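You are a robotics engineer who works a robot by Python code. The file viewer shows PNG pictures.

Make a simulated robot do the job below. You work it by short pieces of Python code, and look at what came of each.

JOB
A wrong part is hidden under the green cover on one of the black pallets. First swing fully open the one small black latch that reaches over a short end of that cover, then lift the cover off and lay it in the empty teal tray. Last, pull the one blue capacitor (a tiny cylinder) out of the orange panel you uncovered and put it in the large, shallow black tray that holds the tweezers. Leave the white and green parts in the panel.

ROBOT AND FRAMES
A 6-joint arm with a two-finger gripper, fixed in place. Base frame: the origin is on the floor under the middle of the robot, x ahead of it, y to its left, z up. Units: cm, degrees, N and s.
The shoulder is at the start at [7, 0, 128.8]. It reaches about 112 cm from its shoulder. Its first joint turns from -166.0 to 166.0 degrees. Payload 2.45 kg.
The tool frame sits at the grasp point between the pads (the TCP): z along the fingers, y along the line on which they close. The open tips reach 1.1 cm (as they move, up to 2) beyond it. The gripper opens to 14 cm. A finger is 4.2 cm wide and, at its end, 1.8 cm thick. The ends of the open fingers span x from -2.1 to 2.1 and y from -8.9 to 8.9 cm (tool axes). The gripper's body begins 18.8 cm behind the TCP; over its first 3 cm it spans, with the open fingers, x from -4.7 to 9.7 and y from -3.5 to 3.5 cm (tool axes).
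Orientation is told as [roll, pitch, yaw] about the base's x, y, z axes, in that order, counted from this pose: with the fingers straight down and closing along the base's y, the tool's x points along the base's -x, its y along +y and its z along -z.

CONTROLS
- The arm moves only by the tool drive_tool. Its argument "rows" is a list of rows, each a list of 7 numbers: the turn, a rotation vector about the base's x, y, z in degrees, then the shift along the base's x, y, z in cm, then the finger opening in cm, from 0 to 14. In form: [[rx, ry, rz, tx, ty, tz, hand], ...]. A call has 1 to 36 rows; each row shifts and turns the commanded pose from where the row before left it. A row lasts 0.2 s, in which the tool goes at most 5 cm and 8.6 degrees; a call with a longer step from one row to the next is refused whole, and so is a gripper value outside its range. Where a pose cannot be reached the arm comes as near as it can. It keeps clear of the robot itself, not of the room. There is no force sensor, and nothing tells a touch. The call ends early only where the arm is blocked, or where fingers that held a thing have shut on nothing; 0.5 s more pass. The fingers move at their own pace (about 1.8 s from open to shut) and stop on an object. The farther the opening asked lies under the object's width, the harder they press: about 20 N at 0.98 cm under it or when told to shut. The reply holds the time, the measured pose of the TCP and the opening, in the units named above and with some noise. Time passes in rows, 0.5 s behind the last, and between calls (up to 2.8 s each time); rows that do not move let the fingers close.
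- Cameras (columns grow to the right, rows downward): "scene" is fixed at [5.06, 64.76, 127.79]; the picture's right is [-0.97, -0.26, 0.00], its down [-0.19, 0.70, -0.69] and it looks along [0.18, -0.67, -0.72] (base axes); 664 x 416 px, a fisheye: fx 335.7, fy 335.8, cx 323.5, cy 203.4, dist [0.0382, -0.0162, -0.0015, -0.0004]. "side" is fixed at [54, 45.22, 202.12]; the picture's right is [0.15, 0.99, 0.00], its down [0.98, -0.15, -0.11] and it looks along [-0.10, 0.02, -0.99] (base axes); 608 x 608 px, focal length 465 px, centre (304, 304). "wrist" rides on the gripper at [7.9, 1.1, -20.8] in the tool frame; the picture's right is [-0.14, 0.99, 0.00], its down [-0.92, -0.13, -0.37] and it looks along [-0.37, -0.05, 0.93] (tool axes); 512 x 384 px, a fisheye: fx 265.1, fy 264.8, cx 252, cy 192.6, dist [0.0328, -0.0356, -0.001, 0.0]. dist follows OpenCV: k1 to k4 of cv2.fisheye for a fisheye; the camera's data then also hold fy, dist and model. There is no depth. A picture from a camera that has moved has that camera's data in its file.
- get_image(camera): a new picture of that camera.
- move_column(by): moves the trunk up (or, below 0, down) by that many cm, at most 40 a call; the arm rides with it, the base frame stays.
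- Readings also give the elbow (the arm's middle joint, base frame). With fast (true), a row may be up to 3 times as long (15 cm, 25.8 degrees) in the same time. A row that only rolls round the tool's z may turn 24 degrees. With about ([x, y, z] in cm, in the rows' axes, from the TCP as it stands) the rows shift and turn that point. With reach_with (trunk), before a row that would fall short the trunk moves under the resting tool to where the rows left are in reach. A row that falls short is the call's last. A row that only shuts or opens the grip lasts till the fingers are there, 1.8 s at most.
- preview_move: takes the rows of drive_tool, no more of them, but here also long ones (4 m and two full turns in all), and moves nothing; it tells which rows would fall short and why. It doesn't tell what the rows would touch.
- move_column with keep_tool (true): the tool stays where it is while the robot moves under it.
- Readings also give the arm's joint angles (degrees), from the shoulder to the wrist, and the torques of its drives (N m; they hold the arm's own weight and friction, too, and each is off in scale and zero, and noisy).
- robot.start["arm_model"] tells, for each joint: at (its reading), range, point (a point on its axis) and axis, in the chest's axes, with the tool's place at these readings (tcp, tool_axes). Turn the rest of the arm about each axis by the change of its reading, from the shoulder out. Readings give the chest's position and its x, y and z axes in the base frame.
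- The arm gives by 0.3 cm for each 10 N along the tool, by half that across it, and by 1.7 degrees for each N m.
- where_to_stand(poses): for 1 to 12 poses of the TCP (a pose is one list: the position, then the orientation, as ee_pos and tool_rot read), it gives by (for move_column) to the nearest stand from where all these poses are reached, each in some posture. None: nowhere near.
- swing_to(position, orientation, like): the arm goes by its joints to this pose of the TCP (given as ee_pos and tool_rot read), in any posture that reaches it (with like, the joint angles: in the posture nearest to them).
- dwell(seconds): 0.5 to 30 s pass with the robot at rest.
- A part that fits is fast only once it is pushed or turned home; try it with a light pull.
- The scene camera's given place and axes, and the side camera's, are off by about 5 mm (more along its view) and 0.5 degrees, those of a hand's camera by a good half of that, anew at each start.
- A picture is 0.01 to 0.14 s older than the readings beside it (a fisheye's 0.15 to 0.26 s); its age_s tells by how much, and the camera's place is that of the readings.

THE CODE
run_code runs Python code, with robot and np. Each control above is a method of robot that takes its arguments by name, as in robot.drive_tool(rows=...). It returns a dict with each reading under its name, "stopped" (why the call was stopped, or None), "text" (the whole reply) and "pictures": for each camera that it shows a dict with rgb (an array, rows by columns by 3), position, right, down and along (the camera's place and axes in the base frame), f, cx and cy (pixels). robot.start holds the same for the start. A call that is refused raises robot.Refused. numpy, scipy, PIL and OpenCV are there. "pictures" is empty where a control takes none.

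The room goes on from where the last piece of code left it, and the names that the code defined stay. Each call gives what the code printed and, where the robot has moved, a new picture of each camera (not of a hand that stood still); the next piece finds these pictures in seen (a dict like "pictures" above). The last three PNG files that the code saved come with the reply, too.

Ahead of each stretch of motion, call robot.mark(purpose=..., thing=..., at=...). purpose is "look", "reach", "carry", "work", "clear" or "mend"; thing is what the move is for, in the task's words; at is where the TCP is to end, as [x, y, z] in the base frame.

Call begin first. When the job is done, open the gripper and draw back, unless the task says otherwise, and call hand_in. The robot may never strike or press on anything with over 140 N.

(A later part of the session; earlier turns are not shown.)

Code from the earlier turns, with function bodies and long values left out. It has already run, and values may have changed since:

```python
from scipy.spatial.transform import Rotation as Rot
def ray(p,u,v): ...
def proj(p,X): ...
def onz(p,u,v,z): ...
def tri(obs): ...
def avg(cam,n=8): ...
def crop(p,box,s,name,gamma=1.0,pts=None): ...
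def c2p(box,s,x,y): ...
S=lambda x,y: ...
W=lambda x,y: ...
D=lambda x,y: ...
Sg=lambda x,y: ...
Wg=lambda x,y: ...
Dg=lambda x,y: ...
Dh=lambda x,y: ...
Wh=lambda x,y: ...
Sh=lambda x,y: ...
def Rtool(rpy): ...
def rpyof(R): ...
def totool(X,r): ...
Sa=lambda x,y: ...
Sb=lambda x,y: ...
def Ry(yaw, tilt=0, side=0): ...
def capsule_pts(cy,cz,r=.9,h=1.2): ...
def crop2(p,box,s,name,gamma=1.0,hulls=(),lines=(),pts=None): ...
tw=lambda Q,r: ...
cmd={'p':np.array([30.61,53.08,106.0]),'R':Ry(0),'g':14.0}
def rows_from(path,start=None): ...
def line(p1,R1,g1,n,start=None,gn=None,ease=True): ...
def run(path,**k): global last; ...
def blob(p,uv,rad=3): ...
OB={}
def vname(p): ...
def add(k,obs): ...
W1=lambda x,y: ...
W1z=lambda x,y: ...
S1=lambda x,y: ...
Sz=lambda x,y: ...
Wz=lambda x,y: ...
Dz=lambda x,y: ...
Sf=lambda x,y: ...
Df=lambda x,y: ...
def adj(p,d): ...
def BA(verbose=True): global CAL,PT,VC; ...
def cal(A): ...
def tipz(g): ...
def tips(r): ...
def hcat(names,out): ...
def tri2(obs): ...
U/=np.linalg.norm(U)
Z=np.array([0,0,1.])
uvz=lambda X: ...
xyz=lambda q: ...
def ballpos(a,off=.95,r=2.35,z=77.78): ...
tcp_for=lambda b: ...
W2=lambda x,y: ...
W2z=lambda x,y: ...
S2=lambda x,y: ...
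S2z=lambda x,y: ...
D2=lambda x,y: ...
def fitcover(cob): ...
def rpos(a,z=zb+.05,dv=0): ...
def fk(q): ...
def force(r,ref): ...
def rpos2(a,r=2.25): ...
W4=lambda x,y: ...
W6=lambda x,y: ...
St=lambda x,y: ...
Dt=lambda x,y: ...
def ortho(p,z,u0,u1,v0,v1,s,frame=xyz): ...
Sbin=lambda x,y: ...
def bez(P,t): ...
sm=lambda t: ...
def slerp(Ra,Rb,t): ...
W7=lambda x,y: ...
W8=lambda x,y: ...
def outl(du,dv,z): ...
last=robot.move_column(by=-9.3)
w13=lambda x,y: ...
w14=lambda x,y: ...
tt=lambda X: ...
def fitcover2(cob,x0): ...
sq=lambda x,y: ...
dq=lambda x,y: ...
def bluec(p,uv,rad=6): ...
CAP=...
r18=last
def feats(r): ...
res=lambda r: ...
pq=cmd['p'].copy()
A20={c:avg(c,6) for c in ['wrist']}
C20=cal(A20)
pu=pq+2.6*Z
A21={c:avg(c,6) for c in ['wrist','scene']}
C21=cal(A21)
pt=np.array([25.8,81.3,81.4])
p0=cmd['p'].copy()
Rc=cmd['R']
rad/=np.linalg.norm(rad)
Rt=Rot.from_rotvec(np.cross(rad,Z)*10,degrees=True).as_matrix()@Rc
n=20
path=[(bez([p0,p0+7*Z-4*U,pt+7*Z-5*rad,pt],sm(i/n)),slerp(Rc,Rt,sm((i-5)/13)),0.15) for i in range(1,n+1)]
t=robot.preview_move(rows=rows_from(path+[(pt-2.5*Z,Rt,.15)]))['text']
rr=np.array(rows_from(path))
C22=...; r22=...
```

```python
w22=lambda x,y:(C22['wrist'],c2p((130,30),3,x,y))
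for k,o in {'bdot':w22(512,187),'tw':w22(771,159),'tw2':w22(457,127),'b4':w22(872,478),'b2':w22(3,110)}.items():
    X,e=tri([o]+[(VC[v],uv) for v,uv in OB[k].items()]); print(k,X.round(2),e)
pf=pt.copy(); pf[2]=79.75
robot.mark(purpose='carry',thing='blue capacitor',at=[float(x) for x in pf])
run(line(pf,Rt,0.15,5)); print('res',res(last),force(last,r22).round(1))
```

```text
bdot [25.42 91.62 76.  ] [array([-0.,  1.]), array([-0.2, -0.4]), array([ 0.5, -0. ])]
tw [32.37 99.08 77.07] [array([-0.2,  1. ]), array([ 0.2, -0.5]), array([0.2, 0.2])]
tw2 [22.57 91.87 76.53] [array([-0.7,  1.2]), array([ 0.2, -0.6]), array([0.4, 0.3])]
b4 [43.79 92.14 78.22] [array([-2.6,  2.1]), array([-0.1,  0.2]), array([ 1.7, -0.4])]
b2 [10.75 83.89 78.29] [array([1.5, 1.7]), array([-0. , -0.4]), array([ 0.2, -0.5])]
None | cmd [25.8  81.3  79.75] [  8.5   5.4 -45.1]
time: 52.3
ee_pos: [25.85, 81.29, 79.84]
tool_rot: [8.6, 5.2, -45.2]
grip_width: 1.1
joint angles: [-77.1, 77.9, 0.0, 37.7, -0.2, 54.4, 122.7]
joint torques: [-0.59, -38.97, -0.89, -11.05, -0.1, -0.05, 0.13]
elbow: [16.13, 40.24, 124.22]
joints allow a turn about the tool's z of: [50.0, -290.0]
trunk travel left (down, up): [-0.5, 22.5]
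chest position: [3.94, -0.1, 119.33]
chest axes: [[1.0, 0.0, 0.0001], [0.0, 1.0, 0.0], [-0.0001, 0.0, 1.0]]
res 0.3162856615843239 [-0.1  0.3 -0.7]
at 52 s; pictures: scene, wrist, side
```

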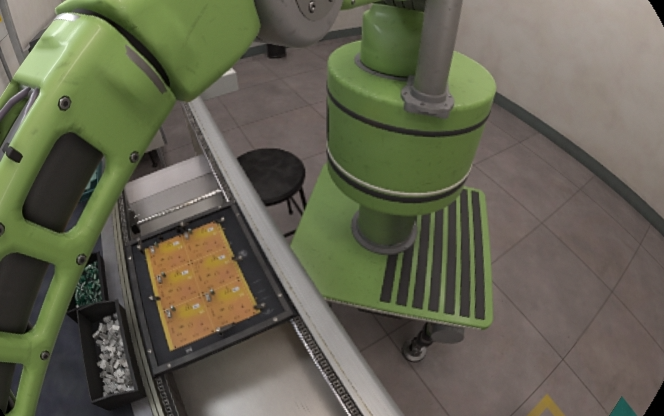

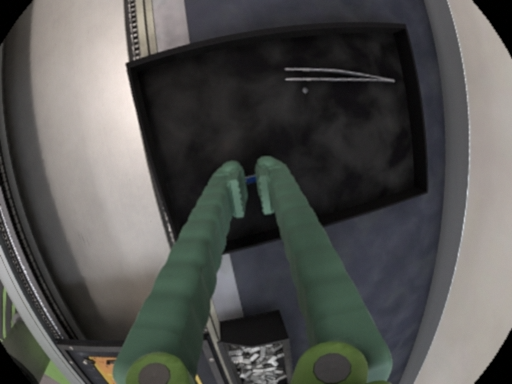

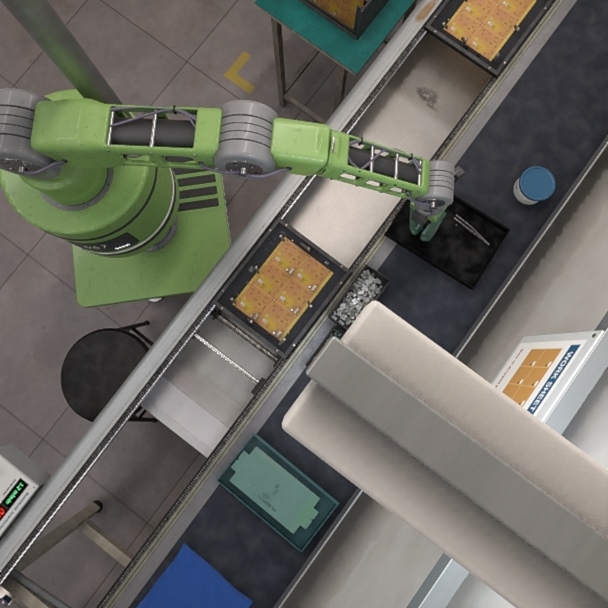

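```python
robot.mark(purpose='carry',thing='blue capacitor',at=[25.8,81.3,79.35])
run([(cmd['p']-.22*Z,Rt,.15),(cmd['p']-.4*Z,Rt,.15)]); f=force(last,r22); print('res',res(last),f.round(1))
up=max(0,-f[2]-1)*0.07
pe=np.array([25.0,78.0,93.0])
robot.mark(purpose='clear',thing='blue capacitor',at=[float(x) for x in pe])
p0=cmd['p']+up*Z; n=9
path=[(p0,Rt,.9),(p0,Rt,1.9)]+[(bez([p0,p0+7*Z,pe],sm(i/n)),Rt,1.9 if i<3 else 7.0) for i in range(1,n+1)]
run(path)
A23={c:avg(c,6) for c in ['wrist','side','scene']}; C23=cal(A23)
crop(C23['wrist'],(150,40,420,240),4,'a.png',.6)
crop(C23['scene'],(110,195,310,385),5,'b.png',.75)
crop(C23['side'],(200,160,530,560),3,'c.png',.7)
```

```text
None | cmd [25.8  81.3  79.35] [  8.5   5.4 -45.1]
time: 52.9
ee_pos: [25.77, 81.3, 79.29]
tool_rot: [8.5, 5.2, -45.2]
grip_width: 1.1
joint angles: [-77.1, 78.7, 0.0, 36.8, -0.2, 54.6, 122.8]
joint torques: [-0.97, -40.04, -0.88, -10.75, -0.09, -0.12, 0.14]
elbow: [16.22, 40.35, 123.77]
joints allow a turn about the tool's z of: [50.0, -290.0]
trunk travel left (down, up): [-0.5, 22.5]
chest position: [3.95, -0.09, 119.33]
chest axes: [[1.0, 0.0, 0.0], [0.0, 1.0, -0.0001], [0.0, 0.0001, 1.0]]
res -0.7090473193864923 [-0.3  0.2 -0.4]
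None | cmd [25. 78. 93.] [  8.5   5.4 -45.1]
time: 55.8
ee_pos: [24.99, 77.82, 92.98]
tool_rot: [8.5, 5.4, -45.3]
grip_width: 7.01
joint angles: [-77.1, 59.6, 0.0, 55.4, 0.0, 55.1, 122.7]
joint torques: [-0.8, -36.29, -0.88, -11.18, -0.04, -0.02, 0.12]
elbow: [15.8, 36.78, 136.95]
joints allow a turn about the tool's z of: [50.0, -290.0]
trunk travel left (down, up): [-0.5, 22.5]
chest position: [3.94, -0.11, 119.33]
chest axes: [[1.0, 0.0, 0.0], [0.0, 1.0, 0.0001], [0.0, -0.0001, 1.0]]
at 56 s; pictures: scene, wrist, side, a.png, b.png, c.png
```

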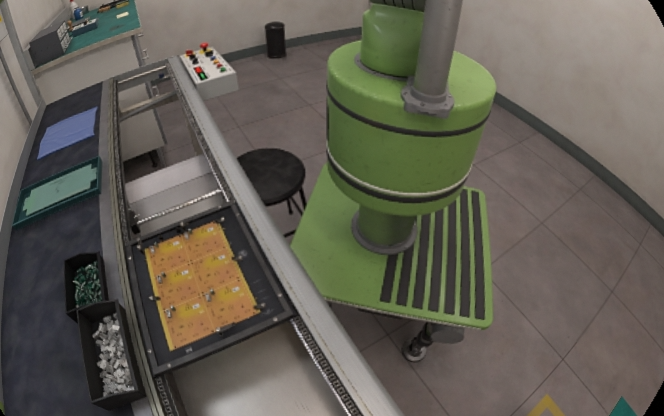

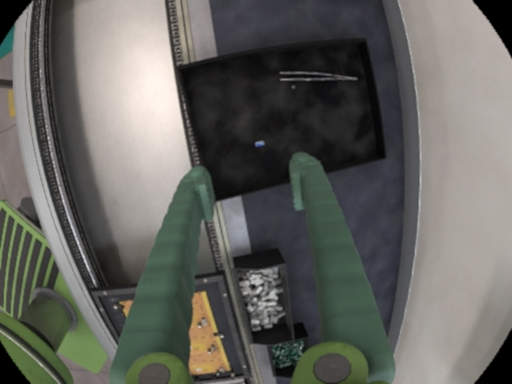

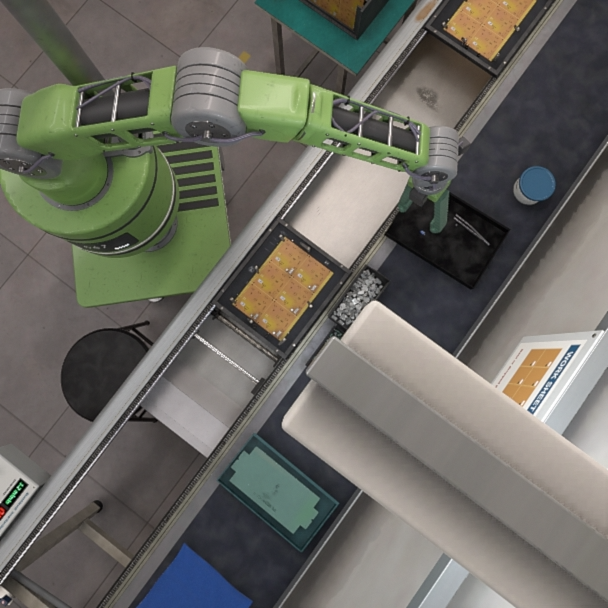

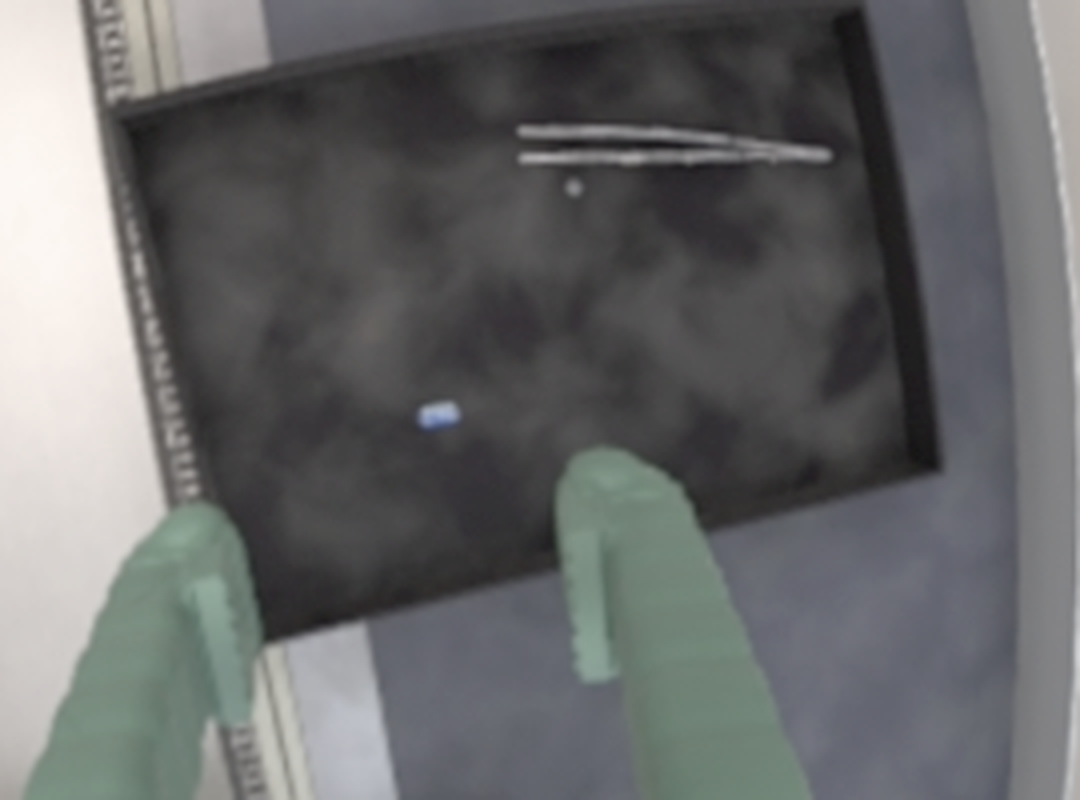

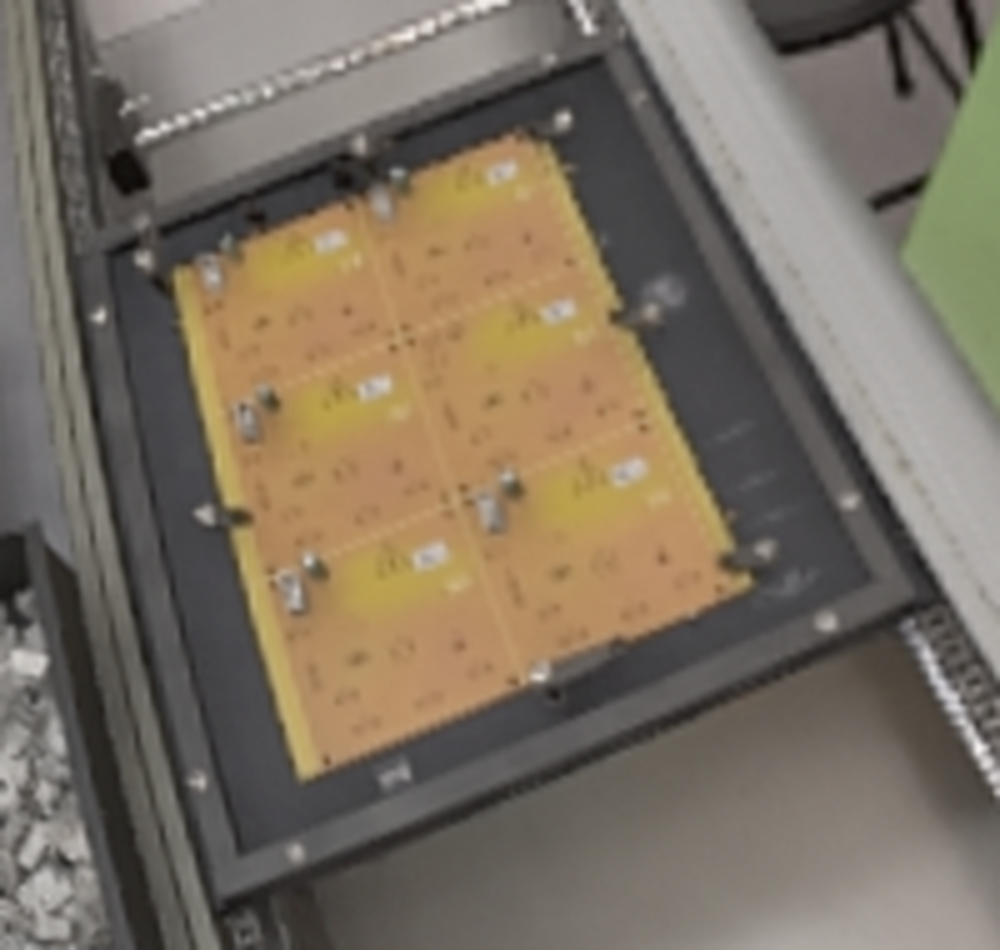

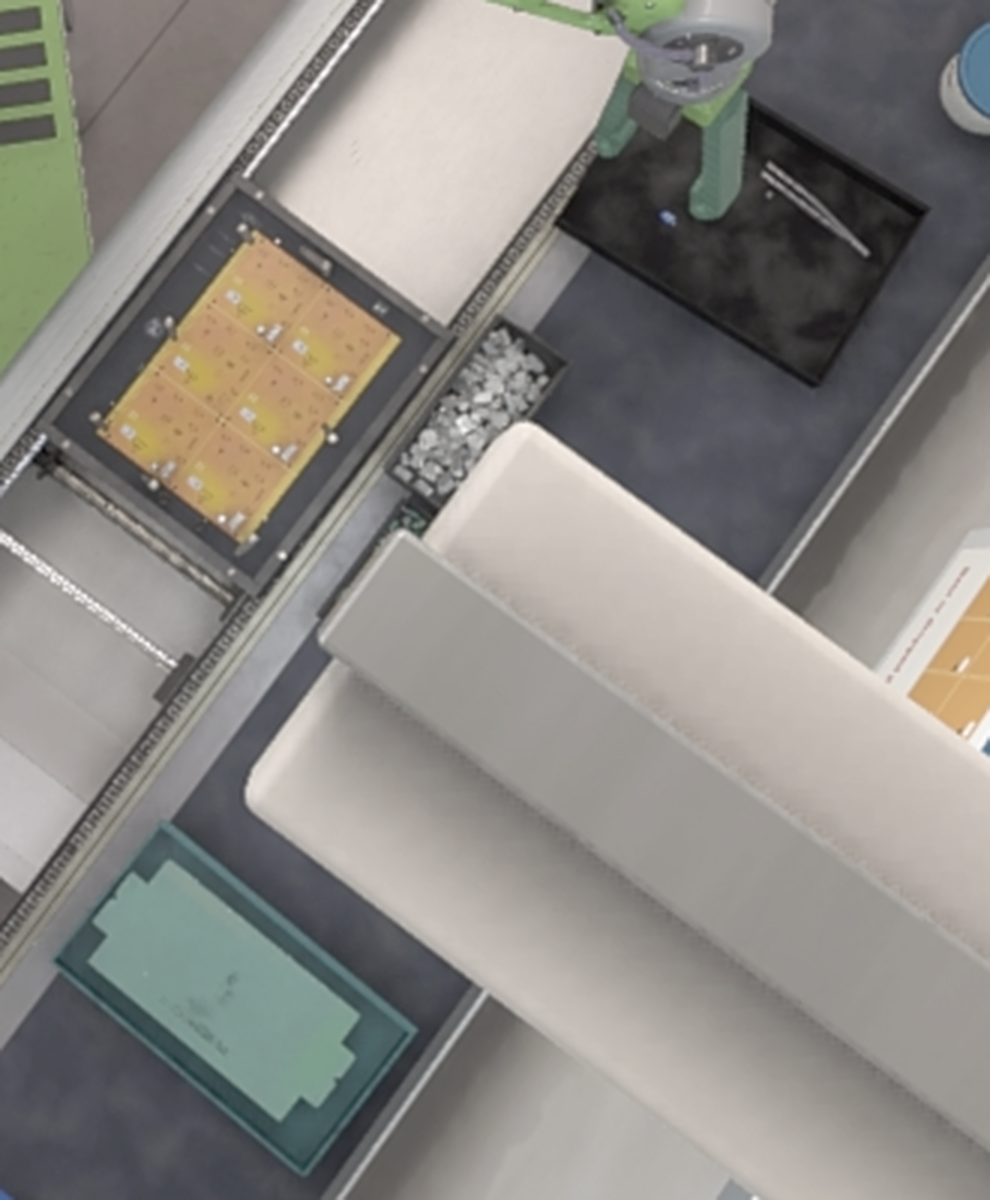

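Request:
hand_in()

```text
Handed in.
```

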